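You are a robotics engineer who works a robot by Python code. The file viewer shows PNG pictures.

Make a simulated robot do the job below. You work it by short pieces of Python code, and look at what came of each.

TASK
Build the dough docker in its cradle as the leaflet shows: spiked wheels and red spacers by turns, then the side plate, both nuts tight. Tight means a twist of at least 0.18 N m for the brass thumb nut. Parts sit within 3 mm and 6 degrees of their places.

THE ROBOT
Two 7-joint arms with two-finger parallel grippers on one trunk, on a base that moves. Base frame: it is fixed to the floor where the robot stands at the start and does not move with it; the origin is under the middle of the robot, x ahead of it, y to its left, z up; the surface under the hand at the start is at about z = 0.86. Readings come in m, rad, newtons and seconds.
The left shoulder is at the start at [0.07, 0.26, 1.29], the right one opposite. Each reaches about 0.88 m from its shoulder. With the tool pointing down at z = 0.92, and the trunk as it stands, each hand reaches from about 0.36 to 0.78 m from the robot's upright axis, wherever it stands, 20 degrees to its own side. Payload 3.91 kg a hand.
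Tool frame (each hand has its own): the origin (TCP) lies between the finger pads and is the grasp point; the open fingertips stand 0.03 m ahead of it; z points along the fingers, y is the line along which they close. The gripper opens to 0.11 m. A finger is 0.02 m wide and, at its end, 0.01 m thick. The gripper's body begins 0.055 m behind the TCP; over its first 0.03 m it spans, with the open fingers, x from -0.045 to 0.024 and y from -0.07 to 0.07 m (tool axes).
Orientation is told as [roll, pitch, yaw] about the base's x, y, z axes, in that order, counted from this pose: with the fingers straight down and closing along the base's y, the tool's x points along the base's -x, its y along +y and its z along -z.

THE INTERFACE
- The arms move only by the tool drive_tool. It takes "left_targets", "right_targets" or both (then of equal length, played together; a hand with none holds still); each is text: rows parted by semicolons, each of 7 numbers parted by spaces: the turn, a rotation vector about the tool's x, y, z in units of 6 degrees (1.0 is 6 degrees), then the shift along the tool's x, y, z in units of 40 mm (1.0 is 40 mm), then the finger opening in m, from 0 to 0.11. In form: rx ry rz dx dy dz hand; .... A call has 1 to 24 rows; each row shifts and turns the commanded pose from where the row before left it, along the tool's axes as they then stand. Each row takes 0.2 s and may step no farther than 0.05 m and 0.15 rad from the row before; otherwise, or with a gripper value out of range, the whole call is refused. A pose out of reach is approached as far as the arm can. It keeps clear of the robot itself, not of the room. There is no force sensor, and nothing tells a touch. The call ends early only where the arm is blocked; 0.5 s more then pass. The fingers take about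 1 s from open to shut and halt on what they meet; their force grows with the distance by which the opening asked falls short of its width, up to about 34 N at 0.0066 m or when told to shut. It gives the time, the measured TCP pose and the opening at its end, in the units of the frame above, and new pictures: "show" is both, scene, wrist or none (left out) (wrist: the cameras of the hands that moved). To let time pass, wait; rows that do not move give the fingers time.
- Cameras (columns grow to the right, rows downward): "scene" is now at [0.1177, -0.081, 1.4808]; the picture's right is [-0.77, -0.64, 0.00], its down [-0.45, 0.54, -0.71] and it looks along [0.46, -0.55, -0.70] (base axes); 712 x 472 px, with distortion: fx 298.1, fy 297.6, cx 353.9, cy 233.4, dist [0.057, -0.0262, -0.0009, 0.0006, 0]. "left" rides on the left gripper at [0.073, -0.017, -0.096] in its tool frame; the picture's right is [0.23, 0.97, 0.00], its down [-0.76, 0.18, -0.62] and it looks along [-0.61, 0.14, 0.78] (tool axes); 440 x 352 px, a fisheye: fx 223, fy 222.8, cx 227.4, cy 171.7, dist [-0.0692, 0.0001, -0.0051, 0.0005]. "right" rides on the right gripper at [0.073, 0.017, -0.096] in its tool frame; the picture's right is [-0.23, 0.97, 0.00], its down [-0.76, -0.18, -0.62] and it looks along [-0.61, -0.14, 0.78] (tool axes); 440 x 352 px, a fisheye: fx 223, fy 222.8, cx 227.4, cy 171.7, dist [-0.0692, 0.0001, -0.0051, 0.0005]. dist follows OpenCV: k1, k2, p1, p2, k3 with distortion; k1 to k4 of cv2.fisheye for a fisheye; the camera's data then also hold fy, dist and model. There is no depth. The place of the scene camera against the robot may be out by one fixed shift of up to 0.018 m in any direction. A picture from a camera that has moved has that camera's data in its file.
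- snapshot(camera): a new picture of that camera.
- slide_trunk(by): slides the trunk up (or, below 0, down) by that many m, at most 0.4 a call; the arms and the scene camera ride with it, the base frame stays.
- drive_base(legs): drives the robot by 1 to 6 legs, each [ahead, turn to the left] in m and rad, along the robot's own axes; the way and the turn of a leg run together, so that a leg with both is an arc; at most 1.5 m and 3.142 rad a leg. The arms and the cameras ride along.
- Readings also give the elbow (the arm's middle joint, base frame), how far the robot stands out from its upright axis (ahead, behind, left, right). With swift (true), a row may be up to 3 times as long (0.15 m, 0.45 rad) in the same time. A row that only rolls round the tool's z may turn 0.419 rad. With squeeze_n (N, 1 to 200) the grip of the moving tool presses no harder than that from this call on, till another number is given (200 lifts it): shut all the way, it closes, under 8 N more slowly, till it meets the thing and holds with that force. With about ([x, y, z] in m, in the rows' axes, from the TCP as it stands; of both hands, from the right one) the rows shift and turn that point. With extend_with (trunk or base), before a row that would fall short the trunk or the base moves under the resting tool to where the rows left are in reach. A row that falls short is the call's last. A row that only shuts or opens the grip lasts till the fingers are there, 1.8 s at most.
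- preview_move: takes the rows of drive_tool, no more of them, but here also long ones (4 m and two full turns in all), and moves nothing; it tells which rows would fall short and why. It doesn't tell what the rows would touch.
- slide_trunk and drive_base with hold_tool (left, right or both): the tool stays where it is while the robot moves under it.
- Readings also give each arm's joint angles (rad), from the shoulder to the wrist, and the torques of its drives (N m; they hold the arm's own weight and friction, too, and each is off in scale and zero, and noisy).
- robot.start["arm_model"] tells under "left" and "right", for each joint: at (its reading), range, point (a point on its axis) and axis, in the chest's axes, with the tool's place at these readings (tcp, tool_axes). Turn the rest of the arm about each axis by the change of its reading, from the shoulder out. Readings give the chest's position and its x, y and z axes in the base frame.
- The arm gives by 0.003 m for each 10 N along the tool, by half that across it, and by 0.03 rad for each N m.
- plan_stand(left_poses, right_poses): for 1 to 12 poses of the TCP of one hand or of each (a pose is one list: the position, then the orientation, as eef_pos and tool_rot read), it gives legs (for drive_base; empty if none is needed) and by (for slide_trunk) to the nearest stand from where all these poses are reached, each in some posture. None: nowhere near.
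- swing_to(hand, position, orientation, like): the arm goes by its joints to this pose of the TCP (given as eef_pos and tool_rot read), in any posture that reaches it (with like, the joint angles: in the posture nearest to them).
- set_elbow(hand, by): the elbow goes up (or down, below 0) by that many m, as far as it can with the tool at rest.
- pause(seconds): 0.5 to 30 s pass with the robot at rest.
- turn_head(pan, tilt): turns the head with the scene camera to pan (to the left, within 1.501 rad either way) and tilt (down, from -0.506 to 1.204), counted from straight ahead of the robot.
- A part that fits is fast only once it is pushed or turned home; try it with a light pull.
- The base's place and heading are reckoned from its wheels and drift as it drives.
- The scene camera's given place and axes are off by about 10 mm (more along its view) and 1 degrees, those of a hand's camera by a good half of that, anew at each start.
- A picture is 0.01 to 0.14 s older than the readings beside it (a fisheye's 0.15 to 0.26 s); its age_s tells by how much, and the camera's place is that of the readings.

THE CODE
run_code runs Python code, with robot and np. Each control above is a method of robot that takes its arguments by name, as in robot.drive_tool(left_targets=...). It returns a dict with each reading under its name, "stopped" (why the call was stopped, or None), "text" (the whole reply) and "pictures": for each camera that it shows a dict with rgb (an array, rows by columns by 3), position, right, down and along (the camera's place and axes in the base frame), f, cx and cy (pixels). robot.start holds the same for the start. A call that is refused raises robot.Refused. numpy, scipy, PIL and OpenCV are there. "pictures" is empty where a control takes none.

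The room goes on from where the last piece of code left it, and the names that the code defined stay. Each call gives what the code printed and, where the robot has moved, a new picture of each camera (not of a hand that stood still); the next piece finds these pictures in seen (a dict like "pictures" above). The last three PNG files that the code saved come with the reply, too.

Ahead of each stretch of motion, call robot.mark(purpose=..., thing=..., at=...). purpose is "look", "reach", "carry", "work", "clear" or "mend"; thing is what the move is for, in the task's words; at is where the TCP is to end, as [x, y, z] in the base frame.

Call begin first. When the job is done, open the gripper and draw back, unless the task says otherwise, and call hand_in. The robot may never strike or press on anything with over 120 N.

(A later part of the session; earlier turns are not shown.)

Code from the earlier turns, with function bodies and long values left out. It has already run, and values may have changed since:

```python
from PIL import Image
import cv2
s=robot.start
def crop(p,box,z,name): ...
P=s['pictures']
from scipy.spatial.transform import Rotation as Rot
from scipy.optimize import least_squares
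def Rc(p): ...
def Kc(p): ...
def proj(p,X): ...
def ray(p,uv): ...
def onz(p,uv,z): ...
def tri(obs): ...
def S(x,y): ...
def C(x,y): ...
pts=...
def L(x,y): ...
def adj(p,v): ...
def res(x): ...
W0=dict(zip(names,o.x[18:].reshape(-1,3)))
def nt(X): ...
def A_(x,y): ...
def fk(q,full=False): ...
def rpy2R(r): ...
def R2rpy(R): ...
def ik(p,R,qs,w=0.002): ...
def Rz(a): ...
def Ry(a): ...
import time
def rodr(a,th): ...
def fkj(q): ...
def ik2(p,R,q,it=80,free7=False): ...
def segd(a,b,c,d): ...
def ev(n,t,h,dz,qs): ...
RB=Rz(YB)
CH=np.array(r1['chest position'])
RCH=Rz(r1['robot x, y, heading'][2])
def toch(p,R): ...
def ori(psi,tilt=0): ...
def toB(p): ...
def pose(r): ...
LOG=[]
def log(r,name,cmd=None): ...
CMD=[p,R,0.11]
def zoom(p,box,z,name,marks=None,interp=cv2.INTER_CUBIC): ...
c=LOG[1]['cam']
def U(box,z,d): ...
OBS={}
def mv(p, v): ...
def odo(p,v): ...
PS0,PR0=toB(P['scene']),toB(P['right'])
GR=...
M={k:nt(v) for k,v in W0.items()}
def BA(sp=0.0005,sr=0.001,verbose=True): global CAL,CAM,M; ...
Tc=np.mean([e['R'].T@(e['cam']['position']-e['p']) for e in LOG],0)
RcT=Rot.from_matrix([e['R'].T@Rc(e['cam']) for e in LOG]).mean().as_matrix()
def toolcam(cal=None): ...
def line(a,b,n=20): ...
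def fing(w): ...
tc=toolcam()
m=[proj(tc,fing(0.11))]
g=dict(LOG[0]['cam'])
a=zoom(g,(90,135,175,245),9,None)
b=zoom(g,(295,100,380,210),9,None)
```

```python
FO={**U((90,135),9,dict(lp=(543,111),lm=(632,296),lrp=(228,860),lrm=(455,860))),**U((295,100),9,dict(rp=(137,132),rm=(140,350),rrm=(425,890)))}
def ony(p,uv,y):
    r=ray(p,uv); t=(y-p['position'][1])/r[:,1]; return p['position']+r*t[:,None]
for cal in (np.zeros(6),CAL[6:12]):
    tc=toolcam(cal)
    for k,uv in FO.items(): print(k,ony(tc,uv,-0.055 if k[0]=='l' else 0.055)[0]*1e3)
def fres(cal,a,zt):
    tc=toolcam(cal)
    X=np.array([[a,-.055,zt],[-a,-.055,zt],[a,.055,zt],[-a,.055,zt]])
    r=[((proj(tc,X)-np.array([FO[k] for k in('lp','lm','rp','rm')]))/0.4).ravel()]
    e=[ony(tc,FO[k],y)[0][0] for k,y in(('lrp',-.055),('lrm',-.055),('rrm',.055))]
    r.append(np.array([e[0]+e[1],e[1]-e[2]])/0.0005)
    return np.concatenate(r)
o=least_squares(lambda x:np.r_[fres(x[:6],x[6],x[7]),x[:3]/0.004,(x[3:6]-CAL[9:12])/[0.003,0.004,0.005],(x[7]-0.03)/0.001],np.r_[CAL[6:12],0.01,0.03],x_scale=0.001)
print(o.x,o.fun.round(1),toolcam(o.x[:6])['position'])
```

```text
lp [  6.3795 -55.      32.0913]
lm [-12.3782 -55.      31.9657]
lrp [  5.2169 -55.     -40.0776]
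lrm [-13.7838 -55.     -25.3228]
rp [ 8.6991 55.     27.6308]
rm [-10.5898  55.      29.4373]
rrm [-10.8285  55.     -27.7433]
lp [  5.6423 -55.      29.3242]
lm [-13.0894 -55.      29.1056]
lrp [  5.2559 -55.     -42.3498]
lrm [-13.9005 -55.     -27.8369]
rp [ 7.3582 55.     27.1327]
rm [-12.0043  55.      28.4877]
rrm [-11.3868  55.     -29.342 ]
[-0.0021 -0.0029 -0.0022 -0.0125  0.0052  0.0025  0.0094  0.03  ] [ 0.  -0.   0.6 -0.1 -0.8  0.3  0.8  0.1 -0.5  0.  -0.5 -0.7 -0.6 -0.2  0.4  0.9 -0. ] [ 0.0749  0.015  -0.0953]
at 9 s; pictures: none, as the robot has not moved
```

```python
def BA(sp=0.0005,sr=0.001,verbose=True,show=None):
    global CAL,M,CAM,FG
    hv=[k for k in OBS if isinstance(k,int)]
    nm=sorted({k for o in OBS.values() for k in o})
    for k in nm:
        if k not in M:
            v=[a for a in hv if k in OBS[a]][-1]; M[k]=onz(LOG[v]['cam'],OBS[v][k],0.89)[0]
    n1=15+6*len(hv); n0=n1+2
    def cams(x):
        C={'S0':odo(adj(PS0,x[:6]),x[12:15]),'R0':odo(adj(PR0,x[6:12]),x[12:15]),'S1':adj(LOG[0]['scene'],x[:6])}
        for j,v in enumerate(hv): C[v]=mv(adj(LOG[v]['cam'],x[6:12]),x[15+6*j:21+6*j])
        return C
    def res(x):
        C=cams(x);X=dict(zip(nm,x[n0:].reshape(-1,3)))
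        r=[x[:3]/0.012,x[3:6]/0.012,x[6:9]/0.004,x[9:12]/0.007,x[12:15]/0.01,(x[15:n1].reshape(-1,6)/np.r_[[sp]*3,[sr]*3]).ravel()]
        r+=[fres(x[6:12],x[n1],x[n1+1]),[(x[n1+1]-0.03)/0.001]]
        for v,o in OBS.items():
            ks=list(o); r.append(((proj(C[v],[X[k] for k in ks])-np.array([o[k] for k in ks]))/(0.6 if v in('S0','R0') else 0.35)).ravel())
        for g in GR:
            z=np.array([X[k][2] for k in g if k in X]); r.append((z-z.mean())/0.0002)
        return np.concatenate(r)
    o=least_squares(res,np.r_[CAL,np.zeros(n1-15),0.0094,0.03,np.concatenate([M[k] for k in nm])],loss='soft_l1',x_scale=0.001)
    CAL=o.x[:15]; M.update(zip(nm,o.x[n0:].reshape(-1,3))); CAM=cams(o.x); FG=o.x[n1:n0]
    sd=np.sqrt(np.diag(np.linalg.inv(o.jac.T@o.jac)))
    if verbose:
        print('cost',o.cost,'scene',CAL[:6],'hand',CAL[6:12],'sd',sd[6:12],'odo',CAL[12:],FG)
        print((o.x[15:n1].reshape(-1,6)*1e3).round(1))
        for k,s_ in zip(nm,sd[n0:].reshape(-1,3)):
            if show is None or k in show: print(k,M[k],(s_*1e3).round(1))
        for v,ob in OBS.items():
            bad={k:(proj(CAM[v],M[k])[0]-ob[k]).round(1).tolist() for k in ob if np.abs(proj(CAM[v],M[k])[0]-ob[k]).max()>0.7}
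            if bad: print(v,bad)
BA()
def ortho(c,ctr,z,half=0.035,N=560,grid=True,gam=1):
    # n up, t to the left
    a=np.linspace(half,-half,N); T_,N_=np.meshgrid(ctr[1]+a,ctr[0]+a)
    uv=proj(c,np.c_[N_.ravel(),T_.ravel(),np.full(N*N,z)]).astype(np.float32)
    im=cv2.remap(c['rgb'],uv[:,0].reshape(N,N),uv[:,1].reshape(N,N),cv2.INTER_CUBIC)
    im=(255*(im/255.)**gam).astype(np.uint8)
    if grid:
        for i in np.arange(-0.1,0.1001,0.005):
            for j in np.arange(-0.1,0.1001,0.005):
                cv2.circle(im,(int(round((N-1)/2*(1-i/half))),int(round((N-1)/2*(1-j/half)))),2 if abs(i)+abs(j)<1e-6 else 1,(0,0,255),-1)
    return im
def green(c):
    f=c['rgb'].astype(np.float32)+3; return (f[...,1]-f[...,0])/(f[...,1]+f[...,0])
def samp(img,uv): 
    uv=uv.astype(np.float32); return cv2.remap(img,uv[:,0].reshape(1,-1),uv[:,1].reshape(1,-1),cv2.INTER_CUBIC)[0]
def spikes(c,ctr,z,rr=(0.019,0.0205,0.022)):
    th=np.radians(np.arange(0,360,1.)); g=green(c)
    v=sum(samp(g,proj(c,np.c_[ctr[0]+r*np.cos(th),ctr[1]+r*np.sin(th),np.full(360,z)])) for r in rr)
    F=np.fft.rfft(v); k=np.argmax(np.abs(F[8:18]))+8
    return k,(-np.degrees(np.angle(F[k]))/k)%(360/k)
ims=[]
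for v,k in ((1,'wA'),(1,'wB'),(0,'wC'),(0,'wD')):
    print(k,spikes(CAM[v],M[k],M[k][2]-0.007),spikes(CAM['S1'],M[k],M[k][2]-0.007)); ims.append(ortho(CAM[v],M[k],M[k][2]-0.007,gam=0.7))
Image.fromarray(np.vstack([np.hstack(ims[:2]),np.hstack(ims[2:])])).save('a.png')
```

```text
cost 29.33278994076178 scene [ 0.0076  0.0115  0.0085 -0.0175  0.0088  0.0037] hand [-0.0015 -0.0031 -0.0026 -0.0172  0.001   0.0046] sd [0.0004 0.0009 0.0011 0.002  0.0024 0.002 ] odo [-0.0025  0.0028  0.0026] [0.0094 0.0292]
[[ 0.6  0.6 -0.3  0.8 -0.3  0. ]
 [-0.6  0.3 -0.  -0.2  0.5  0.2]]
axtop [ 0.6462 -0.2706  1.0158] [1.  1.  1.8]
c1 [ 0.5637 -0.0507  0.8795] [1.6 2.5 3.3]
c2 [ 0.5615 -0.6063  0.8795] [1.5 2.5 3.3]
h1 [ 0.7035 -0.237   0.8868] [1.4 1.2 2.7]
h2 [ 0.7091 -0.2869  0.8868] [1.4 1.  2.7]
k1 [ 0.6725 -0.2451  0.8906] [1.2 1.2 2.6]
k2 [ 0.6203 -0.2447  0.8906] [1.1 1.1 2.6]
n1 [ 0.7846 -0.237   0.8938] [2.  1.3 2.9]
n2 [ 0.8618 -0.3778  0.8938] [2.5 1.1 2.9]
pa [ 0.7427 -0.2252  0.8907] [1.6 1.3 2.7]
pb [ 0.7429 -0.1645  0.8907] [1.7 1.6 2.7]
pc [ 0.743  -0.1041  0.8907] [1.8 2.  2.7]
pd [ 0.8441 -0.105   0.8907] [2.4 2.1 2.7]
pe [ 0.8432 -0.1958  0.8907] [2.4 1.6 2.7]
pf [ 0.8424 -0.2859  0.8907] [2.3 1.2 2.7]
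pg [ 0.842  -0.3761  0.8907] [2.2 1.  2.7]
posttop [ 0.6459 -0.32    1.0158] [0.9 0.8 1.8]
s1 [ 0.5827 -0.3544  0.8949] [0.9 0.9 2.6]
s2 [ 0.8013 -0.3613  0.895 ] [1.9 0.9 2.6]
s3 [ 0.7579 -0.3234  0.895 ] [1.7 1.  2.6]
wA [ 0.644  -0.1417  0.8972] [1.2 1.7 2.6]
wB [ 0.794  -0.1196  0.8972] [2.  1.9 2.6]
wC [ 0.6146 -0.545   0.8972] [1.1 1.4 2.6]
wD [ 0.7705 -0.5502  0.8972] [2.  1.5 2.6]
R0 {'wD': [-0.1, 1.0], 'axtop': [-0.9, -0.1], 'c1': [0.3, 0.8], 'k1': [-0.8, -0.0]}
wA (np.int64(12), np.float64(27.121299425760906)) (np.int64(11), np.float64(0.7018933296203613))
wB (np.int64(12), np.float64(2.847407341003418)) (np.int64(11), np.float64(4.115952578457919))
wC (np.int64(12), np.float64(4.479401588439941)) (np.int64(11), np.float64(10.385310779918324))
wD (np.int64(12), np.float64(5.854888280232747)) (np.int64(12), np.float64(21.777287801106773))
at 9 s; pictures: a.png
```

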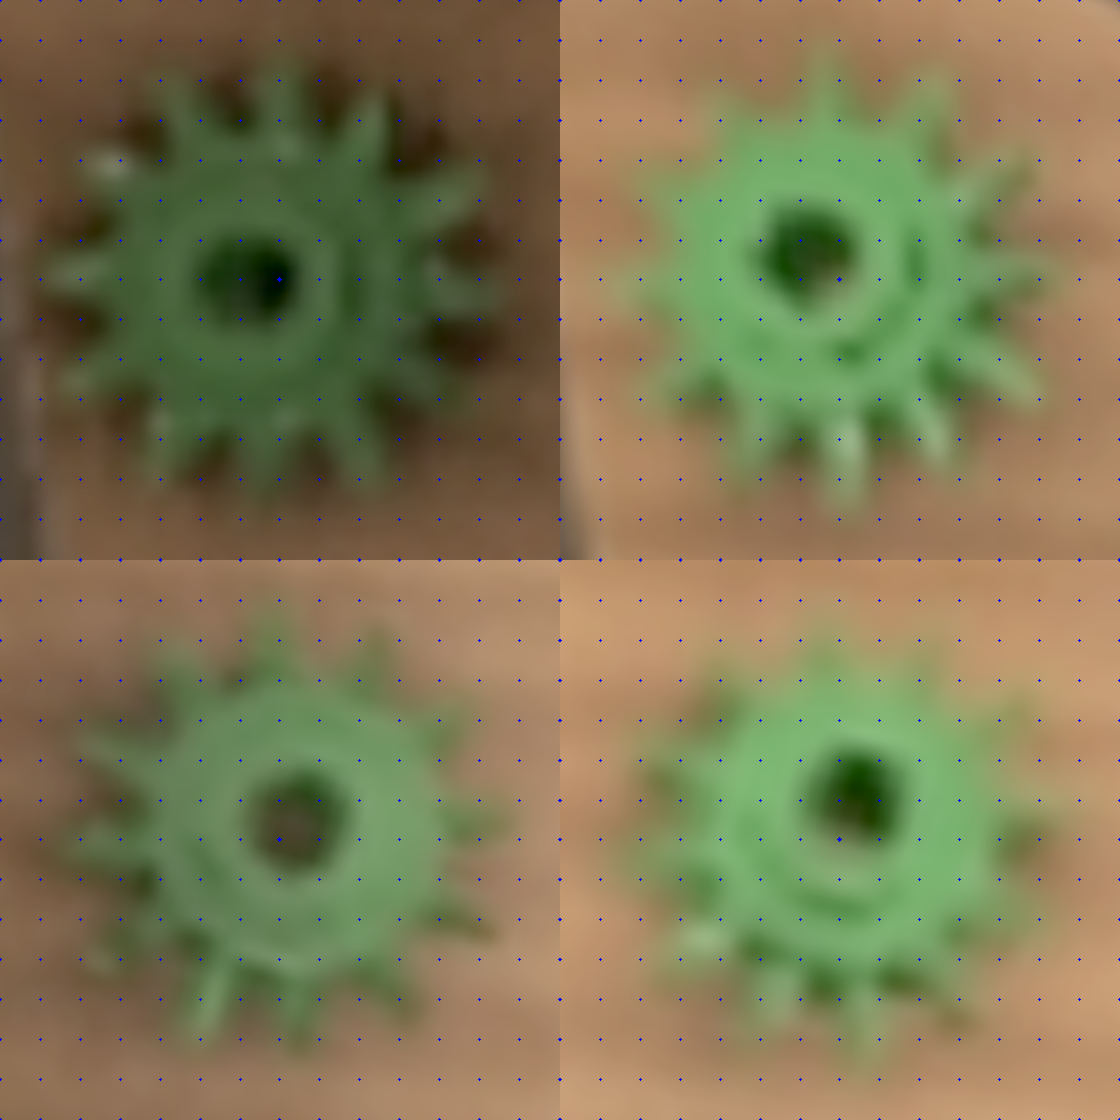

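```python
from scipy.spatial.transform import Slerp
tc=toolcam()
print('rail edge',[ (tc['position']+ray(tc,uv)[0]*((-0.055-tc['position'][2])/ray(tc,uv)[0][2])).round(4) for uv in ((140,231),(300,208),(90,235),(375,194))])
def boxpts(lo,hi,d=0.004):
    g=np.stack(np.meshgrid(*[np.linspace(a,b,max(2,int((b-a)/d)+1)) for a,b in zip(lo,hi)],indexing='ij'),-1)
    m=np.ones(g.shape[:3],bool); m[1:-1,1:-1,1:-1]=False; return g[m]
BODY=np.r_[boxpts((-0.024,-0.066,-0.07),(0.024,0.066,-0.055)),boxpts((-0.045,-0.066,-0.11),(0.026,0.066,-0.065)),boxpts((-0.042,-0.042,-0.2),(0.042,0.042,-0.11),0.008)]
CAMB=boxpts((-0.019,-0.019,-0.036),(0.019,0.019,0.002))@RcT.T+np.array([0.075,0.015,-0.0953])
def fingpts(w):
    f=np.r_[boxpts((-0.0095,w/2,0.005),(0.0095,w/2+0.01,0.03),0.003),boxpts((-0.0095,w/2,-0.055),(0.0095,w/2+0.015,0.005))]
    return np.r_[f,f*[1,-1,1]]
ZB=0.883
STACK=[0.89]
def cyl(X,c,r,ztop):
    a=np.hypot(X[:,0]-c[0],X[:,1]-c[1])-r; b=X[:,2]-ztop
    return (np.hypot(np.maximum(a,0),np.maximum(b,0))+np.minimum(np.maximum(a,b),0)).min()
def clear(p,R,w,skip=()):
    out={}
    for nm,G in (('body',BODY),('cam',CAMB),('fing',fingpts(w))):
        X=G@R.T+p; a=M['axtop'];b=M['posttop']
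        d={'axle':min(cyl(X,a,0.006,a[2]-0.016),cyl(X,a,0.003,a[2])),'post':min(cyl(X,b,0.0075,b[2]-0.016),cyl(X,b,0.003,b[2])),'stack':cyl(X,a,0.029,STACK[0]),
           'handle':np.sqrt((X[:,0]-b[0])**2+(X[:,1]-np.clip(X[:,1],b[1]-0.125,b[1]))**2+(X[:,2]-0.945)**2).min()-0.014,
           'leaflet':((0.895-X[:,0])*0.82+(X[:,2]-0.883)*0.57).min()}
        for k in('pa','pb','pc','pd','pe','pf','pg'): d[k]=cyl(X,M[k],0.0055,M[k][2])
        for k,v in d.items():
            if k not in skip: out[nm+'-'+k]=v
    return out
def path(wps,v=0.04,wr=0.13,rad=0.03,ease=True,n=None):
    # wps: list of (p,R,w) after the commanded pose; rounded corners, eased ends
    W=[tuple(CMD)]+[(np.array(a,float),b,c) for a,b,c in wps]
    Ps=np.array([a[0] for a in W]); Rs=Rot.from_matrix([a[1] for a in W]); ws=np.array([a[2] for a in W])
    cost=np.array([max(np.linalg.norm(Ps[i+1]-Ps[i])/v,(Rs[i+1]*Rs[i].inv()).magnitude()/wr,1e-3) for i in range(len(W)-1)])
    cu=np.r_[0,np.cumsum(cost)]; sl=Slerp(cu,Rs)
    def lin(u): return np.array([np.interp(u,cu,Ps[:,k]) for k in range(3)])
    def at(u):
        p=lin(u)
        for i in range(1,len(W)-1):
            l0=np.linalg.norm(Ps[i]-Ps[i-1]); l1=np.linalg.norm(Ps[i+1]-Ps[i])
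            h0=cost[i-1]*min(0.5,rad/max(l0,1e-9)); h1=cost[i]*min(0.5,rad/max(l1,1e-9))
            if cu[i]-h0<u<cu[i]+h1:
                s_=(u-cu[i]+h0)/(h0+h1); p=(1-s_)**2*lin(cu[i]-h0)+2*s_*(1-s_)*Ps[i]+s_**2*lin(cu[i]+h1)
        return p,sl(min(u,cu[-1])).as_matrix(),float(np.interp(u,cu,ws))
    if n is None: n=int(np.ceil(cu[-1]+(1.3 if ease else 0)))
    d=np.ones(n)
    if ease and n>2: d[0]=0.55;d[-1]=0.35; d[-2]=0.8 if n>3 else 1
    return [at(u) for u in np.cumsum(d)/d.sum()*cu[-1]]
def rows(seq):
    p,R,_=CMD; out=[]
    for a,b,w in seq:
        out.append(' '.join('%.5f'%x for x in np.r_[Rot.from_matrix(R.T@b).as_rotvec()/np.radians(6),R.T@(a-p)/0.04,w])); p,R=a,b
    return '; '.join(out)
def check(seq,skip=()):
    best={}; p0=CMD[0]
    for a,b,w in seq:
        for pp in ((a+p0)/2,a):
            for k,v in clear(pp,b,w,skip).items(): best[k]=min(best.get(k,9),v)
        p0=a
    print(len(seq),'rows; nearest mm:',[(k,round(v*1e3)) for k,v in sorted(best.items(),key=lambda x:x[1])[:4]])
    return min(best.values())
def go(seq,name,**kw):
    r=robot.drive_tool(right_targets=rows(seq),**kw)
    CMD[:]=[seq[-1][0],seq[-1][1],seq[-1][2]]
    if r['stopped']: print('STOPPED',r['text'])
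    return log(r,name,(CMD[0].copy(),CMD[1].copy()))
def mark(pu,th,p): robot.mark(purpose=pu,thing=th,at=[float(x) for x in RB@np.array(p)])
a=M['wA']
seq=path([((a[0],a[1]-0.01,1.075),ori(128,5),0.085),((a[0],a[1],0.955),ori(132),0.075)],rad=0.05)
check(seq); print(rows(seq)); print(robot.preview_move(right_targets=rows(seq)))
```

```text
rail edge [array([ 0.0241, -0.0268, -0.055 ]), array([ 0.0244,  0.0256, -0.055 ]), array([ 0.0229, -0.0547, -0.055 ]), array([ 0.0221,  0.0529, -0.055 ])]
9 rows; nearest mm: [('cam-axle', 51), ('fing-pc', 63), ('body-axle', 70), ('fing-axle', 71)]
0.14340 -0.38588 -0.53517 -0.35932 -0.02355 0.01167 0.10705; 0.26073 -0.70160 -0.97304 -0.64849 -0.07878 0.04845 0.10168; 0.26073 -0.70160 -0.97304 -0.63182 -0.14209 0.09856 0.09631; 0.26073 -0.70160 -0.97304 -0.65503 -0.21460 0.23065 0.09094; 0.26073 -0.70160 -0.97304 -0.48045 -0.20123 0.45428 0.08557; 0.03556 -0.31866 -0.29894 -0.26449 -0.13107 0.64500 0.08206; 0.00956 -0.27363 -0.21885 -0.12589 -0.05600 0.89611 0.07878; 0.00764 -0.21890 -0.17508 -0.07592 -0.04322 0.78627 0.07615; 0.00334 -0.09577 -0.07660 -0.02497 -0.01917 0.34467 0.07500
{'stopped': None, 'text': 'every row is in reach', 'every row is in reach': '', 'pictures': {}}
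at 9 s; pictures: scene
```

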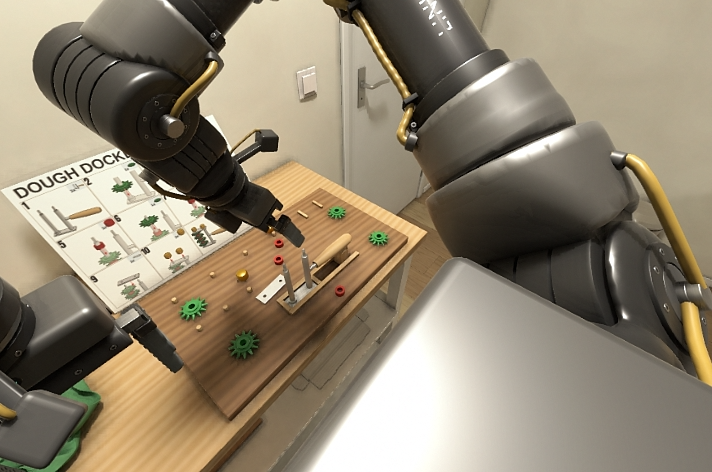

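```python
mark("reach","first spiked wheel",(a[0],a[1],0.915))
e=go(seq,'pre wA')
def pred(i): return adj(LOG[i]['cam'],CAL[6:12])
c=pred(-1); zoom(c,(40,0,420,250),4,'a.png',[proj(c,list(M.values()))])
```

```text
2 pre wA t 11.4 stop None p [ 0.6432 -0.1418  0.9533] grip 0.0758 q [ 1.785  0.286 -2.203  2.019 -0.969 -0.044  0.93 ] tq [20.69, 0.91, 5.61, 0.31, -0.05, -0.12, 0.09]
   err mm [-0.8 -0.1 -1.7] rot mrad [ 2.8 -0.1 -0.8]
at 11 s; pictures: scene, right, a.png
```

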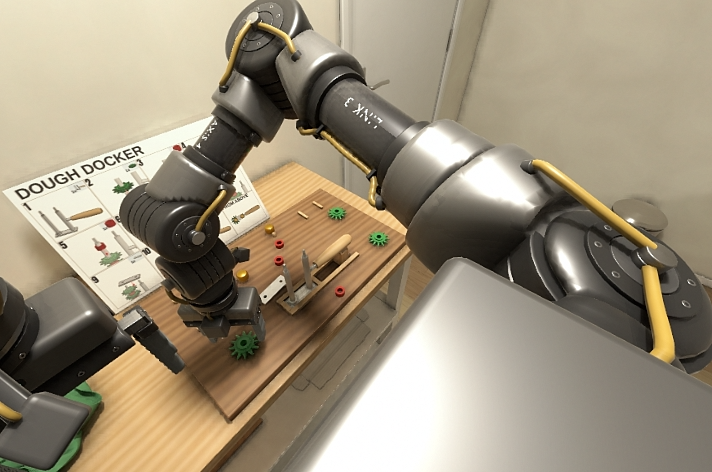

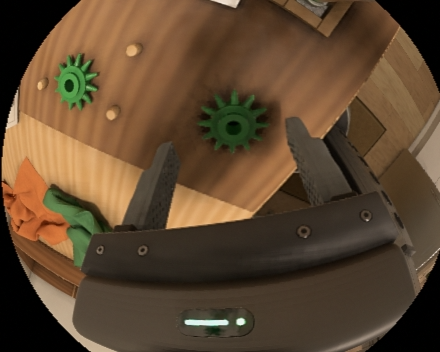

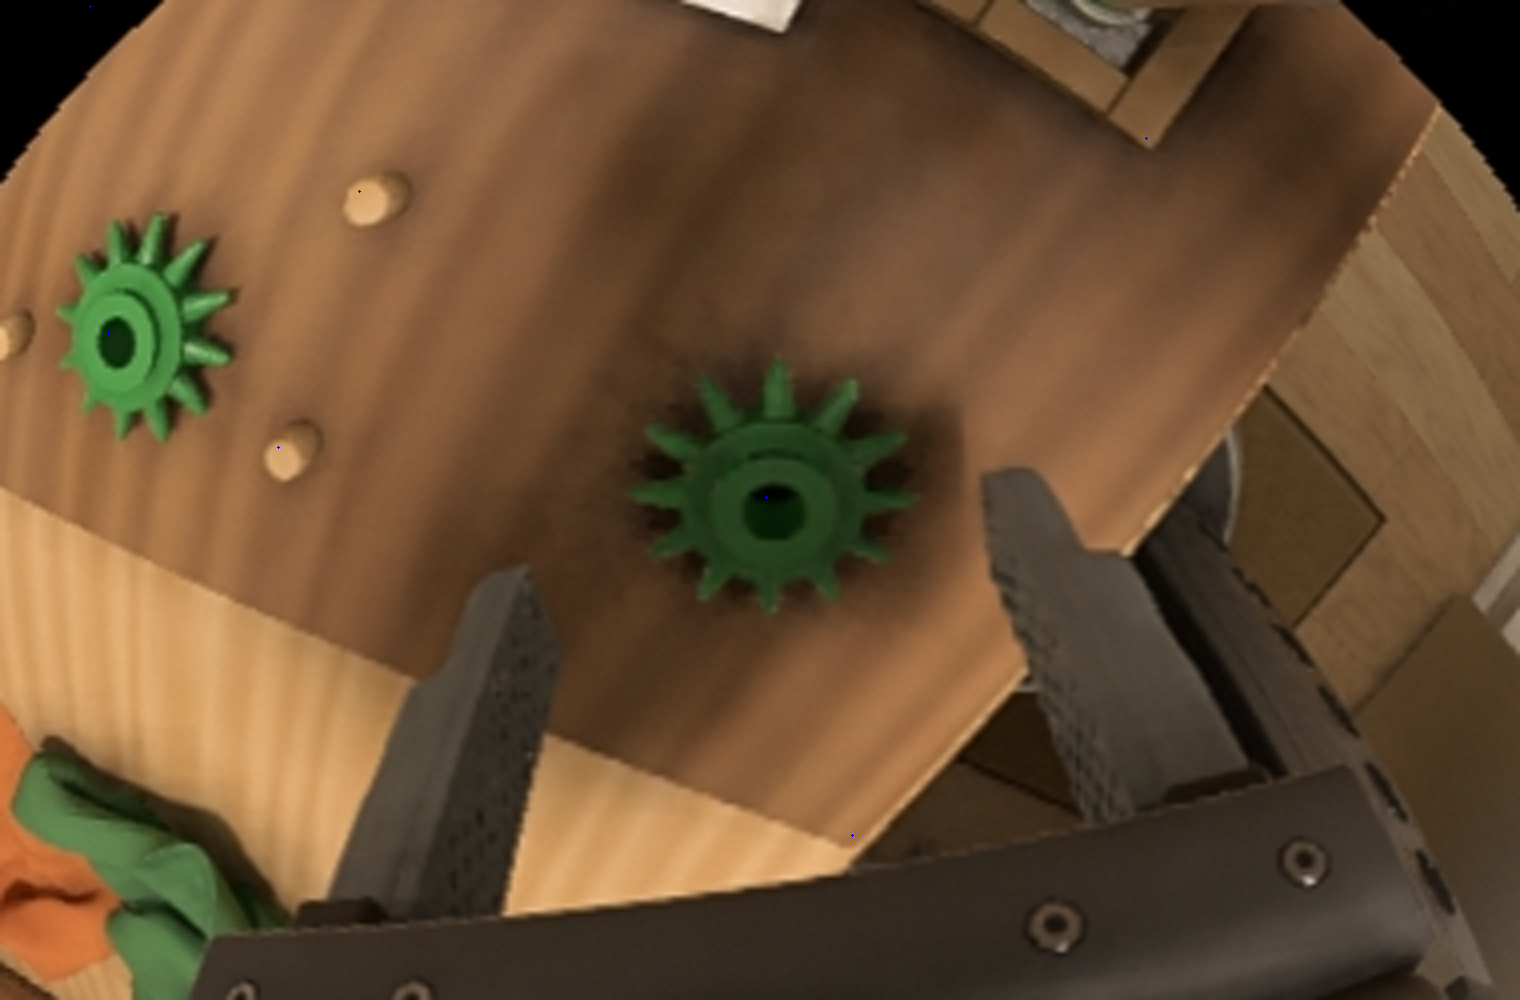

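```python
from scipy.optimize import minimize
from scipy.ndimage import map_coordinates
def chan(c,kind):
    f=c['rgb'].astype(np.float64)
    if kind=='lum': return np.log(f.mean(2)+8)
    if kind=='G': return np.log(f[...,1]+8)
    if kind=='R': return np.log(f[...,0]+8)
    if kind=='B': return np.log(f[...,2]+8)
    if kind=='red': return (f[...,0]-f[...,1])/(f[...,0]+f[...,1]+10)
    if kind=='green': return (f[...,1]-f[...,0])/(f[...,0]+f[...,1]+10)
    if kind=='gold': return (f[...,1]-f[...,2])/(f[...,1]+f[...,2]+10)
def smp(img,uv): return map_coordinates(img,[uv[:,1],uv[:,0]],order=1,mode='nearest')
def circ(ctr,r,n=72,a0=0,a1=360):
    th=np.radians(np.linspace(a0,a1,n,endpoint=False)); return np.c_[ctr[0]+r*np.cos(th),ctr[1]+r*np.sin(th),np.full(n,ctr[2])]
UP={}
def fitc(c,X,r,kind,sign,srch=0.003,fr=True,arc=(0,360),cap=None):
    # sign +1: outside brighter
    key=(id(c['rgb']),kind)
    if key not in UP: UP[key]=(cv2.resize(chan(c,kind),None,fx=4,fy=4,interpolation=cv2.INTER_CUBIC),c['rgb'])
    img=UP[key][0]; d=0.6*np.linalg.norm(X-c['position'])/c['f']
    def sc(v):
        ct=np.array([v[0],v[1],X[2]]); rr=v[2] if fr else r
        g=sign*(smp(img,proj(c,circ(ct,rr+d,72,*arc))*4+1.5)-smp(img,proj(c,circ(ct,rr-d,72,*arc))*4+1.5))
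        return -np.mean(np.sign(g)*np.sqrt(np.abs(g)+1e-4))
    gs=[(X[0]+i,X[1]+j,r) for i in np.arange(-srch,srch+1e-9,0.0005) for j in np.arange(-srch,srch+1e-9,0.0005)]
    v=np.array(min(gs,key=sc)); o=minimize(sc,v,method='Nelder-Mead',options=dict(initial_simplex=np.vstack([v,v+np.eye(3)*0.0004]),xatol=1e-5,fatol=1e-5))
    ct=np.array([o.x[0],o.x[1],X[2]]); return ct,(o.x[2] if fr else r),-o.fun
def tiles(c,items,name='a.png',hw=16,z=9,gam=0.8):
    ims=[]
    g=dict(c); g['rgb']=np.pad((255*(c['rgb']/255.)**gam).astype(np.uint8),((60,60),(60,60),(0,0)))
    for k,ct,ms in items:
        u,v=np.round(proj(c,ct)[0]).astype(int)+60
        im=zoom(g,(u-hw,v-hw,u+hw,v+hw),z,None,[proj(c,m)+60 for m in ms]).copy(); cv2.putText(im,'%s %d,%d'%(k,u-hw-60,v-hw-60),(3,14),0,0.5,(255,255,255),1); ims.append(im)
    nc=max(1,min(len(ims),1500//ims[0].shape[1]))
    while len(ims)%nc: ims.append(ims[0]*0)
    Image.fromarray(np.vstack([np.hstack(ims[i:i+nc]) for i in range(0,len(ims),nc)])).save(name)
SPEC={'w':(0.0063,'G',1),'s':(0.0063,'R',1),'p':(0.0048,'B',-1),'h':(0.003,'B',1)}
def auto(i,ks,c=None,srch=0.003,name='a.png',store=True):
    i=i%len(LOG); c=c or pred(i); it=[]
    for k in ks:
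        r,kind,sg=SPEC[k[0]]; ct,rr,sc=fitc(c,M[k],r,kind,sg,srch)
        print(k,((ct-M[k])*1e3).round(2)[:2],'r',round(rr*1e3,2),round(sc,2)); it.append((k,ct,[circ(ct,rr,16),ct]))
        if store: OBS.setdefault(i,{})[k]=proj(c,ct)[0]
    if name: tiles(c,it,name)
auto(2,['wA','wB','pb','pc','pd'],srch=0.004)
auto(1,['wA','wB','s1','s2','s3','pa','pb','pc','pd','pf'],CAM[1],0.001,'b.png',store=False)
```

```text
wA [-3.2   2.37] r 6.05 0.68
wB [-3.23  1.71] r 6.03 0.81
pb [-2.34  1.94] r 4.72 0.58
pc [-1.98  2.57] r 4.82 0.61
pd [-1.67  2.77] r 4.82 0.6
wA [-0.22  0.89] r 5.4 0.73
wB [0.28 0.43] r 5.04 0.75
s1 [ 0.2  -0.06] r 5.7 0.71
s2 [0.47 0.37] r 5.42 0.65
s3 [0.81 0.13] r 5.86 0.62
pa [-0.08  0.8 ] r 4.82 0.59
pb [0.09 0.35] r 4.8 0.67
pc [0.1  0.84] r 5.43 0.57
pd [1.46 1.19] r 4.85 0.62
pf [0.79 0.12] r 4.69 0.63
at 11 s; pictures: a.png, b.png
```

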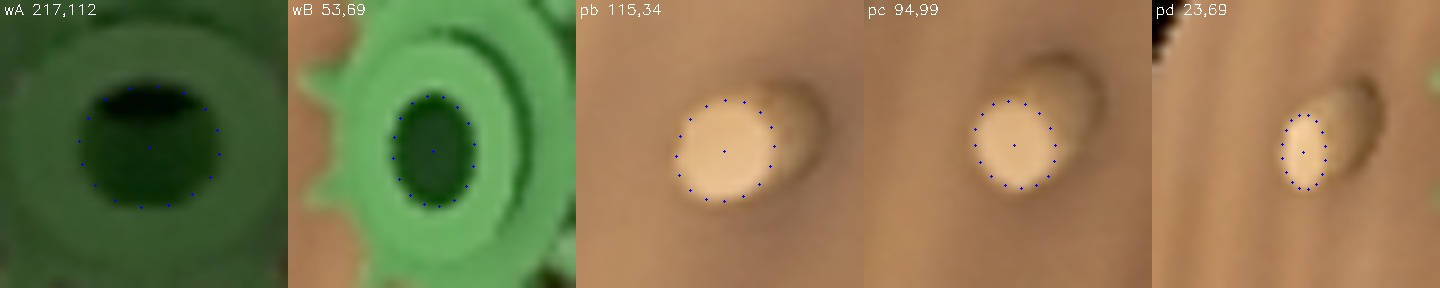

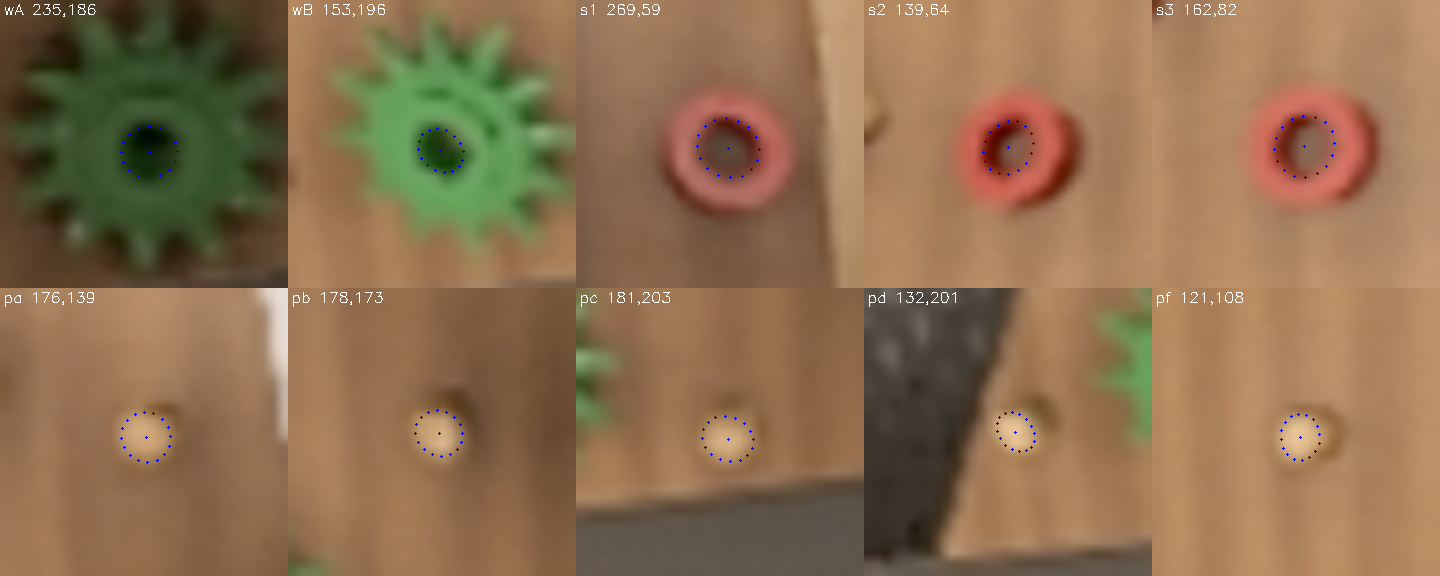

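```python
auto(1,['wA','wB','s1','s2','s3','pa','pb','pc','pd','pf'],CAM[1],0.001,None)
OBS[2].update(U((40,0),4,dict(k2=(1152,149),c1=(852,849))))
BA()
def tcp_vis(i):
    # tool pose that the localized camera implies
    c=CAM[i]; t=toolcam(); R=Rc(c)@Rc(t).T; return c['position']-R@t['position'],R
for i in (0,1,2):
    p,R=tcp_vis(i); print(i,(p-LOG[i]['p'])*1e3,Rot.from_matrix(R@LOG[i]['R'].T).as_rotvec()*1e3)
c=CAM[2]
print([spikes(c,M['wA'],M['wA'][2]-dz,(0.022,0.024,0.026)) for dz in (0.006,0.008)],spikes(c,M['wB'],M['wB'][2]-0.007,(0.022,0.024,0.026)))
Image.fromarray(np.hstack([ortho(c,M['wA'],M['wA'][2]-dz,N=700,gam=0.6) for dz in (0.0,0.0075)])).save('a.png')
```

```text
wA [-0.22  0.89] r 5.4 0.73
wB [0.28 0.43] r 5.04 0.75
s1 [ 0.2  -0.06] r 5.7 0.71
s2 [0.47 0.37] r 5.42 0.65
s3 [0.81 0.13] r 5.86 0.62
pa [-0.08  0.8 ] r 4.82 0.59
pb [0.09 0.35] r 4.8 0.67
pc [0.1  0.84] r 5.43 0.57
pd [1.46 1.19] r 4.85 0.62
pf [0.79 0.12] r 4.69 0.63
cost 37.15976522209353 scene [ 0.0078  0.0115  0.0065 -0.0167  0.0086  0.0018] hand [-0.0019 -0.0019 -0.0039 -0.015   0.004   0.0036] sd [0.0003 0.0016 0.002  0.0017 0.0021 0.0016] odo [-0.0025  0.0037  0.002 ] [0.0094 0.0278]
[[ 0.4  1.  -0.3  1.  -0.1  0.1]
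 [-1.5  1.1 -0.   0.2  0.7  0.6]
 [ 0.2 -0.5 -0.1 -0.4 -0.3 -0.3]]
axtop [ 0.6449 -0.2695  1.0177] [0.7 0.8 2.6]
c1 [ 0.5618 -0.0487  0.8827] [1.  1.4 2.8]
c2 [ 0.5604 -0.6046  0.8826] [1.3 1.6 2.8]
h1 [ 0.7015 -0.236   0.8894] [0.8 0.9 2.8]
h2 [ 0.7073 -0.2857  0.8894] [0.8 0.8 2.8]
k1 [ 0.6708 -0.2441  0.8928] [0.7 0.9 2.7]
k2 [ 0.6189 -0.2441  0.8928] [0.6 0.7 2.7]
n1 [ 0.7823 -0.2359  0.8965] [1.1 1.  3. ]
n2 [ 0.8594 -0.3761  0.8965] [1.5 1.  3. ]
pa [ 0.7404 -0.2239  0.8935] [0.8 0.9 2.8]
pb [ 0.7406 -0.1636  0.8935] [0.7 0.9 2.8]
pc [ 0.7407 -0.1031  0.8935] [0.8 1.2 2.8]
pd [ 0.8413 -0.1036  0.8935] [1.2 1.3 2.8]
pe [ 0.8406 -0.1945  0.8935] [1.2 1.1 2.8]
pf [ 0.8404 -0.2845  0.8935] [1.2 1.  2.8]
pg [ 0.8397 -0.3745  0.8935] [1.2 1.  2.8]
posttop [ 0.6446 -0.3189  1.0177] [0.6 0.7 2.6]
s1 [ 0.5814 -0.3537  0.8971] [0.7 0.8 2.8]
s2 [ 0.7999 -0.3598  0.8971] [1.1 0.9 2.8]
s3 [ 0.7568 -0.3223  0.8971] [1.  0.9 2.8]
wA [ 0.6417 -0.1407  0.9001] [0.6 0.9 2.7]
wB [ 0.7908 -0.119   0.9001] [1.  1.1 2.7]
wC [ 0.6134 -0.5436  0.9001] [1.  1.  2.7]
wD [ 0.7688 -0.5483  0.9001] [1.3 1.1 2.7]
R0 {'wC': [-0.8, 0.0], 'wD': [-0.3, 1.1], 'axtop': [-0.7, -0.2], 'c1': [0.9, 1.0], 'k1': [-0.8, -0.1]}
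0 [ 0.998   1.8873 -0.3384] [ 0.2893 -0.5281  1.2559]
1 [-0.7203  0.7666  0.2314] [-0.2207  0.7525 -0.6943]
2 [ 3.2013 -1.4682  1.1927] [ 0.5728 -0.5036  1.501 ]
[(np.int64(12), np.float64(27.436206976572674)), (np.int64(12), np.float64(27.462062040964764))] (np.int64(12), np.float64(2.4996609687805176))
at 11 s; pictures: a.png
```

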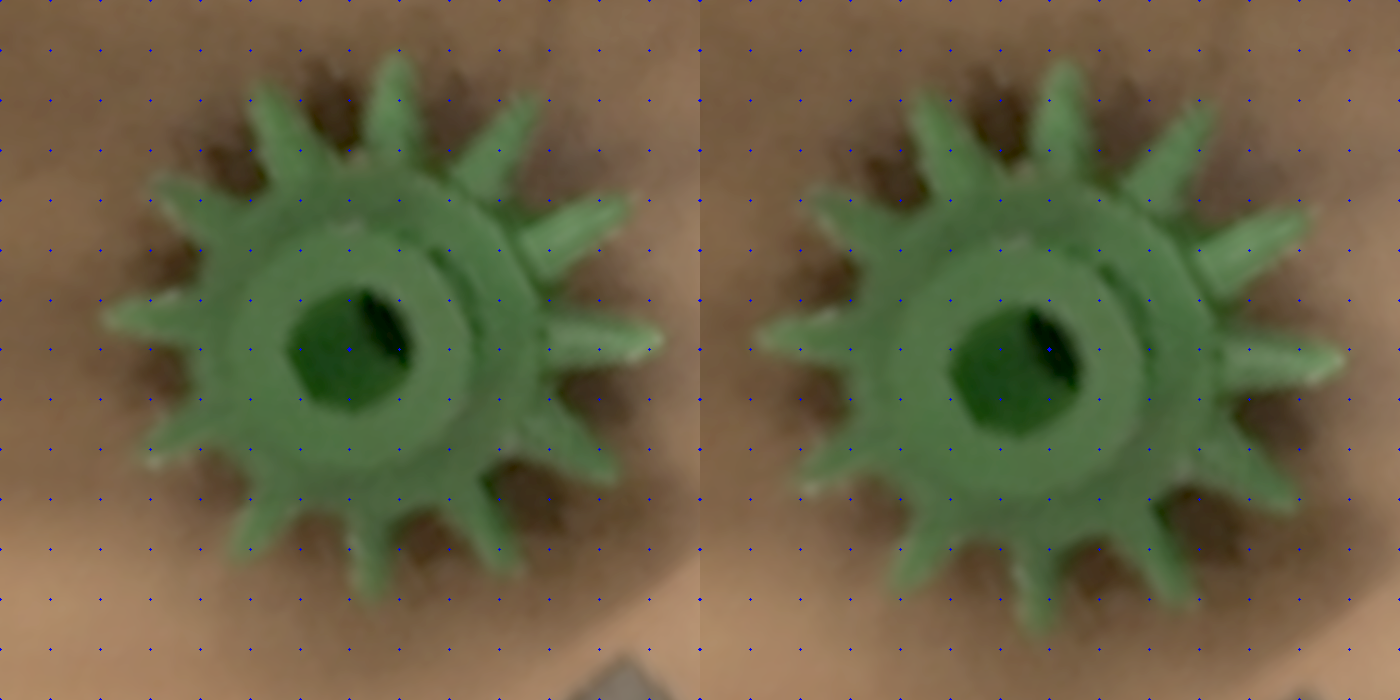

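```python
def fkB(e):
    p,R,_,_=fkj(e['q']); C=np.array(e['r']['chest axes']).T
    return RB.T@(RCH@p+CH),RB.T@RCH@R
for e in LOG: 
    print(e['R'].T@(e['cam']['position']-e['p'])*1e3, Rot.from_matrix(RcT.T@e['R'].T@Rc(e['cam'])).as_rotvec()*1e3, 'fk',(fkB(e)[0]-e['p'])*1e3, None if e['cmd'] is None else e['cmd'][1].T@(e['cam']['position']-e['cmd'][0])*1e3)
p,R=tcp_vis(2); print('wheel top in tool',R.T@(M['wA']-p), 'tilt',R[:,2])
print(toolcam()['position'],FG)
```

```text
[ 70.3809  17.0665 -95.3   ] [-0.5859  0.2634 -1.2523] fk [ 1.9188  0.7291 -1.2476] None
[ 71.3648  15.4724 -95.4734] [ 0.5859 -0.2634  1.2523] fk [-1.4668  2.2796 -2.0096] [ 74.1114  15.7764 -95.7502]
[ 73.5995  14.6757 -96.6769] [-0.7459  0.5958 -1.7872] fk [-0.6599 -0.5653 -3.4081] [ 73.3099  15.6016 -94.8   ]
wheel top in tool [-0.0049  0.0019  0.0544] tilt [ 0.0006  0.0034 -1.    ]
[ 0.0751  0.0153 -0.0973] [0.0094 0.0278]
at 11 s; pictures: none, as the robot has not moved
```

```python
from scipy.sparse import lil_matrix
TC0=np.array([0.073,0.016,-0.096]); RC0=RcT.copy()
def rv(v): return cv2.Rodrigues(np.array(v,float))[0]
def lg(R): return cv2.Rodrigues(np.ascontiguousarray(R))[0].ravel()
HE=np.r_[0.002,-0.001,-0.001,CAL[9:12]]; HN=np.zeros(6); SC=CAL[:6].copy(); OD=CAL[12:15].copy(); TV={}
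def toolcam(h=None):
    h=HE if h is None else h
    q=dict(LOG[0]['cam']); q['position']=TC0+h[:3]; q['right'],q['down'],q['along']=(RC0@rv(h[3:6])).T; return q
def camof(p,R,i=-1,h=None):
    h=HE if h is None else h
    q=dict(LOG[i]['cam']); q['position']=p+R@(TC0+h[:3]); q['right'],q['down'],q['along']=(R@RC0@rv(h[3:6])).T; return q
def tpose(i,v): return LOG[i]['p']+v[:3],rv(v[3:6])@LOG[i]['R']
def prior(i,v,hn,cmd=True):
    e=LOG[i]; p,R=tpose(i,v)
    r=[v[:3]/0.0008,v[3:]/0.0012,(p+R@(TC0+hn[:3])-e['cam']['position'])/0.0009,lg(R@RC0@rv(hn[3:])@Rc(e['cam']).T)/0.0012]
    if e['cmd'] is not None and cmd: r+=[(p-e['cmd'][0])/0.0015,lg(R@e['cmd'][1].T)/0.005]
    return np.concatenate(r)
SIG={}
def BA(verbose=True,show=None):
    global HE,HN,SC,OD,FG,CAM
    hv=[k for k in OBS if isinstance(k,int) and len(OBS[k])]
    nm=sorted({k for o in OBS.values() for k in o})
    for k in nm:
        if k not in M:
            v=[a for a in hv if k in OBS[a]][-1]; M[k]=onz(LOG[v]['cam'],OBS[v][k],0.89)[0]
    n1=23; n0=n1+6*len(hv)
    def cams(x):
        C={'S0':odo(adj(PS0,x[:6]),x[12:15]),'S1':adj(LOG[0]['scene'],x[:6])}
        p_,R_=pose(s); C['R0']=odo(camof(p_,R_,0,x[6:12]),x[12:15]); C['R0']['rgb']=PR0['rgb']
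        for j,v in enumerate(hv): C[v]=camof(*tpose(v,x[n1+6*j:n1+6*j+6]),v,x[6:12])
        return C
    def res(x):
        C=cams(x);X=dict(zip(nm,x[n0:].reshape(-1,3)))
        r=[x[:3]/0.012,x[3:6]/0.012,x[6:9]/0.004,x[9:12]/0.01,x[12:15]/0.01,x[15:18]/0.001,x[18:21]/0.003]
        r+=[fres(x[6:12],x[21],x[22]),[(x[22]-0.03)/0.001]]
        for j,v in enumerate(hv): r.append(prior(v,x[n1+6*j:n1+6*j+6],x[15:21]))
        for v,o in OBS.items():
            ks=list(o)
            if ks: r.append(((proj(C[v],[X[k] for k in ks])-np.array([o[k] for k in ks]))/{'S0':0.7,'R0':1.0,'S1':0.4,0:0.4}.get(v,0.3)).ravel())
        for g in GR:
            z=np.array([X[k][2] for k in g if k in X]); r.append((z-z.mean())/0.0002)
        return np.concatenate(r)
    x0=np.r_[SC,HE,OD,HN,FG,np.concatenate([TV.get(v,np.zeros(6)) for v in hv]),np.concatenate([M[k] for k in nm])]
    o=least_squares(res,x0,loss='soft_l1',x_scale=0.001,max_nfev=25)
    x=o.x; SC,HE,OD,HN,FG=x[:6],x[6:12],x[12:15],x[15:21],x[21:23]; M.update(zip(nm,x[n0:].reshape(-1,3))); CAM=cams(x)
    for j,v in enumerate(hv): TV[v]=x[n1+6*j:n1+6*j+6]
    sd=np.sqrt(np.diag(np.linalg.inv(o.jac.T@o.jac)))
    if verbose:
        print('cost',round(o.cost,1),'scene',SC,'\nhand',TC0+HE[:3],HE[3:],'sd',sd[6:12],'nom',HN,FG)
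        for v in hv:
            p,R=tpose(v,TV[v]); cm=LOG[v]['cmd']; print(v,(TV[v]*1e3).round(1),'' if cm is None else (np.r_[p-cm[0],lg(R@cm[1].T)]*1e3).round(1))
        for k,s_ in zip(nm,sd[n0:].reshape(-1,3)):
            if show is None or k in show: print(k,M[k],(s_*1e3).round(1))
        for v,ob in OBS.items():
            bad={k:(proj(CAM[v],M[k])[0]-ob[k]).round(1).tolist() for k in ob if np.abs(proj(CAM[v],M[k])[0]-ob[k]).max()>0.7}
            if bad: print(v,bad)
def loc(i=-1,verbose=True):
    # tool pose of one view against the fixed map
    i=i%len(LOG); o=OBS.get(i,{}); ks=list(o)
    def f(v):
        r=[prior(i,v,HN)]
        if ks: r.append(((proj(camof(*tpose(i,v),i),[M[k] for k in ks])-np.array([o[k] for k in ks]))/0.3).ravel())
        return np.concatenate(r)
    z=least_squares(f,np.zeros(6),loss='soft_l1',x_scale=0.001); TV[i]=z.x; p,R=tpose(i,z.x); CAM[i]=camof(p,R,i); cm=LOG[i]['cmd']
    if verbose: print('loc',i,p,'vs cmd',(np.r_[p-cm[0],lg(R@cm[1].T)]*1e3).round(1),{k:(proj(CAM[i],M[k])[0]-o[k]).round(1).tolist() for k in ks})
    return p,R
def pred(i): loc(i,False); return CAM[i%len(LOG)]
t0=time.time(); BA(); print(time.time()-t0)
p,R=tpose(2,TV[2]); print('wheel top in tool',R.T@(M['wA']-p))
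```

```text
cost 34.2 scene [ 0.0085  0.0123  0.0057 -0.0165  0.008  -0.0005] 
hand [ 0.0751  0.0149 -0.0973] [-0.0131  0.0064  0.0016] sd [0.0003 0.0004 0.002  0.0018 0.0023 0.0018] nom [-0.0007 -0.0006  0.0003 -0.0004 -0.0001 -0.0006] [0.0094 0.0281]
0 [ 1.4  1.7 -0.6  0.1  0.   0.6] 
1 [-1.3  1.6 -0.2 -0.2  0.6 -0.2] [-0.8 -0.1  1.4  5.7 -2.  -0.8]
2 [ 1.9 -0.8  0.5 -0.  -0.2  0.3] [ 1.1 -0.9 -1.2  2.8 -0.4 -0.5]
axtop [ 0.6444 -0.2691  1.0168] [0.7 0.7 2.1]
c1 [ 0.5604 -0.0481  0.8816] [1.1 1.4 2.3]
c2 [ 0.5601 -0.6053  0.8816] [1.4 1.9 2.3]
h1 [ 0.7007 -0.2356  0.8884] [0.9 0.8 2.4]
h2 [ 0.7066 -0.2854  0.8884] [0.9 0.8 2.5]
k1 [ 0.6699 -0.2439  0.8921] [0.8 0.9 2.3]
k2 [ 0.6179 -0.2438  0.8921] [0.7 0.6 2.3]
n1 [ 0.7816 -0.2353  0.8954] [1.3 0.9 2.7]
n2 [ 0.8591 -0.3754  0.8954] [1.6 1.  2.7]
pa [ 0.7395 -0.2232  0.8926] [1.  0.9 2.3]
pb [ 0.7396 -0.1629  0.8926] [1.  0.9 2.3]
pc [ 0.7395 -0.1023  0.8926] [1.  1.2 2.3]
pd [ 0.8402 -0.1027  0.8926] [1.5 1.3 2.3]
pe [ 0.8398 -0.1936  0.8925] [1.5 1.2 2.3]
pf [ 0.8398 -0.2837  0.8925] [1.4 0.9 2.3]
pg [ 0.8392 -0.3738  0.8925] [1.3 1.  2.3]
posttop [ 0.6442 -0.3185  1.0168] [0.7 0.7 2.1]
s1 [ 0.5808 -0.3537  0.8961] [0.7 0.7 2.4]
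s2 [ 0.7995 -0.3592  0.8961] [1.2 0.9 2.4]
s3 [ 0.7564 -0.3217  0.8961] [1.1 0.9 2.4]
wA [ 0.6405 -0.1402  0.8993] [0.8 0.9 2.3]
wB [ 0.7896 -0.1182  0.8993] [1.3 1.1 2.3]
wC [ 0.6132 -0.5438  0.8993] [1.1 1.1 2.3]
wD [ 0.7687 -0.548   0.8993] [1.5 1.2 2.3]
R0 {'wC': [-0.8, 0.1], 'wD': [-0.4, 1.2], 's1': [-0.7, -0.1], 'axtop': [-0.7, -0.4], 'c1': [0.6, 0.9], 'k1': [-1.0, -0.1]}
7.8910181522369385
wheel top in tool [-0.0047  0.0019  0.0545]
at 11 s; pictures: none, as the robot has not moved
```

```python
ZB=M['wA'][2]-0.016
tgt=np.array([M['wA'][0],M['wA'][1],ZB+0.0035+FG[1]])
off=p-CMD[0]; print(tgt,off)
c_=tgt-off
seq=path([(c_+[0,0,0.018],ori(132.4),0.072),(c_,ori(132.4),0.070)],v=0.018)
check(seq); e=go(seq,'at wA')
auto(-1,['wA','wB','pb','pc'],srch=0.003)
```

```text
[ 0.6405 -0.1402  0.9149] [ 0.0011 -0.0009 -0.0012]
4 rows; nearest mm: [('cam-axle', 40), ('fing-pc', 55), ('body-axle', 68), ('fing-stack', 69)]
3 at wA t 12.7 stop None p [ 0.6393 -0.1388  0.9152] grip 0.0702 q [ 1.689  0.276 -2.201  1.969 -0.97  -0.112  0.892] tq [20.26, 0.87, 5.56, 0.87, 0.0, -0.1, 0.09]
   err mm [-0.1  0.5 -0.9] rot mrad [2.3 3.4 1.3]
wA [-1.21 -1.25] r 6.09 0.63
wB [-2.47 -1.8 ] r 6.02 0.76
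pb [-1.27 -1.05] r 4.74 0.55
pc [-1.14 -1.08] r 4.66 0.6
at 13 s; pictures: scene, right, a.png
```

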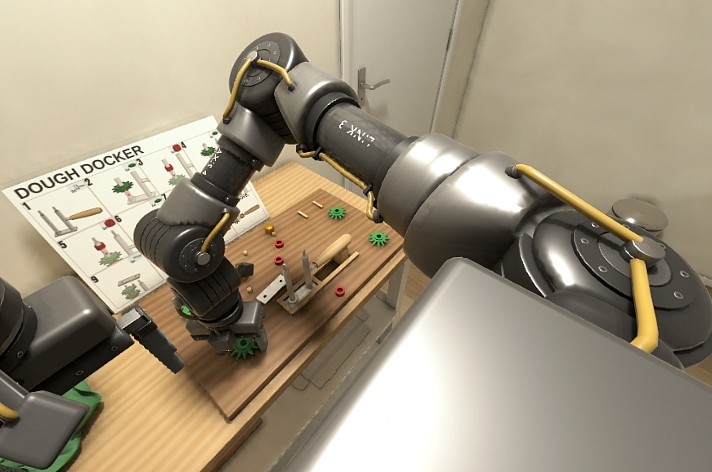

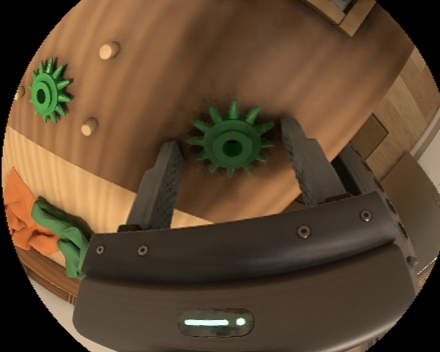

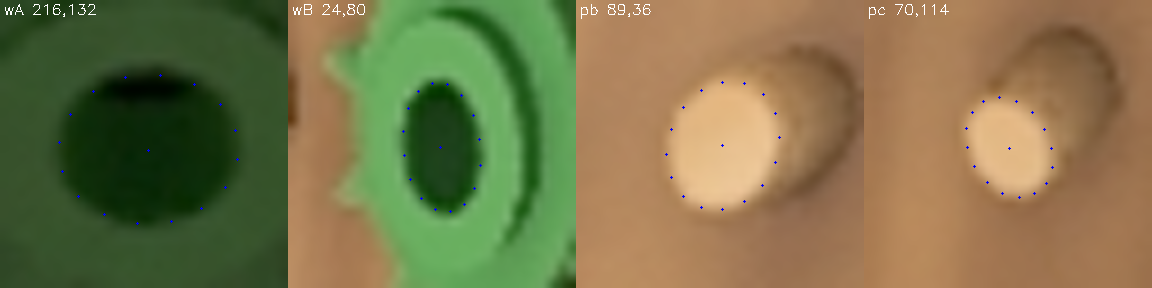

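```python
BA(show=['wA','axtop','pb'])
p,R=tpose(3,TV[3]); print('wheel top in tool',R.T@(M['wA']-p), 'spikes',spikes(CAM[3],M['wA'],M['wA'][2]-0.008,(0.022,0.024,0.026)),'yaw',np.degrees(np.arctan2(R[1,1],R[0,1]))%30)
th=np.radians(27.4+30*np.arange(12)); tips=np.c_[M['wA'][0]+0.028*np.cos(th),M['wA'][1]+0.028*np.sin(th),np.full(12,M['wA'][2]-0.008)]
print(((tips-p)@R*1e3).round(1))
zoom(CAM[3],(140,85,330,215),8,'a.png',[proj(CAM[3],tips)])
```

```text
cost 39.1 scene [ 0.0089  0.0127  0.0066 -0.0161  0.0076 -0.0012] 
hand [ 0.0751  0.0148 -0.0973] [-0.0123  0.0069  0.0006] sd [0.0003 0.0004 0.0019 0.0017 0.0022 0.0018] nom [-0.0004 -0.0005 -0.     -0.0004 -0.0003 -0.0006] [0.0094 0.0282]
0 [ 1.5  1.6 -0.8  0.1  0.   0.6] 
1 [-1.7  1.6 -0.4 -0.2  0.8 -0.1] [-1.3 -0.1  1.2  5.7 -1.8 -0.7]
2 [ 1.2 -1.2  0.4 -0.1 -0.   0.3] [ 0.4 -1.3 -1.3  2.7 -0.2 -0.5]
3 [ 0.7 -0.   1.1  0.1 -0.6 -0. ] [0.6 0.5 0.1 2.3 2.8 1.2]
axtop [ 0.6439 -0.2694  1.0166] [0.7 0.7 2.1]
pb [ 0.7388 -0.1632  0.8928] [0.7 0.7 2.2]
wA [ 0.6398 -0.1407  0.8992] [0.6 0.8 2.1]
R0 {'wC': [-0.8, 0.2], 'wD': [-0.3, 1.2], 's1': [-0.7, -0.1], 'c1': [0.4, 0.9], 'k1': [-1.1, -0.1]}
wheel top in tool [0.0013 0.0014 0.0171] spikes (np.int64(12), np.float64(27.509177207946777)) yaw 12.471663288949003
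[[  8.6 -25.6  25.1]
 [ -5.9 -25.7  25.1]
 [-18.5 -18.4  25.2]
 [-25.7  -5.9  25.2]
 [-25.8   8.6  25.2]
 [-18.5  21.2  25.2]
 [ -6.   28.4  25.1]
 [  8.5  28.4  25.1]
 [ 21.1  21.2  25. ]
 [ 28.3   8.7  25. ]
 [ 28.3  -5.8  25. ]
 [ 21.1 -18.4  25. ]]
at 13 s; pictures: a.png
```

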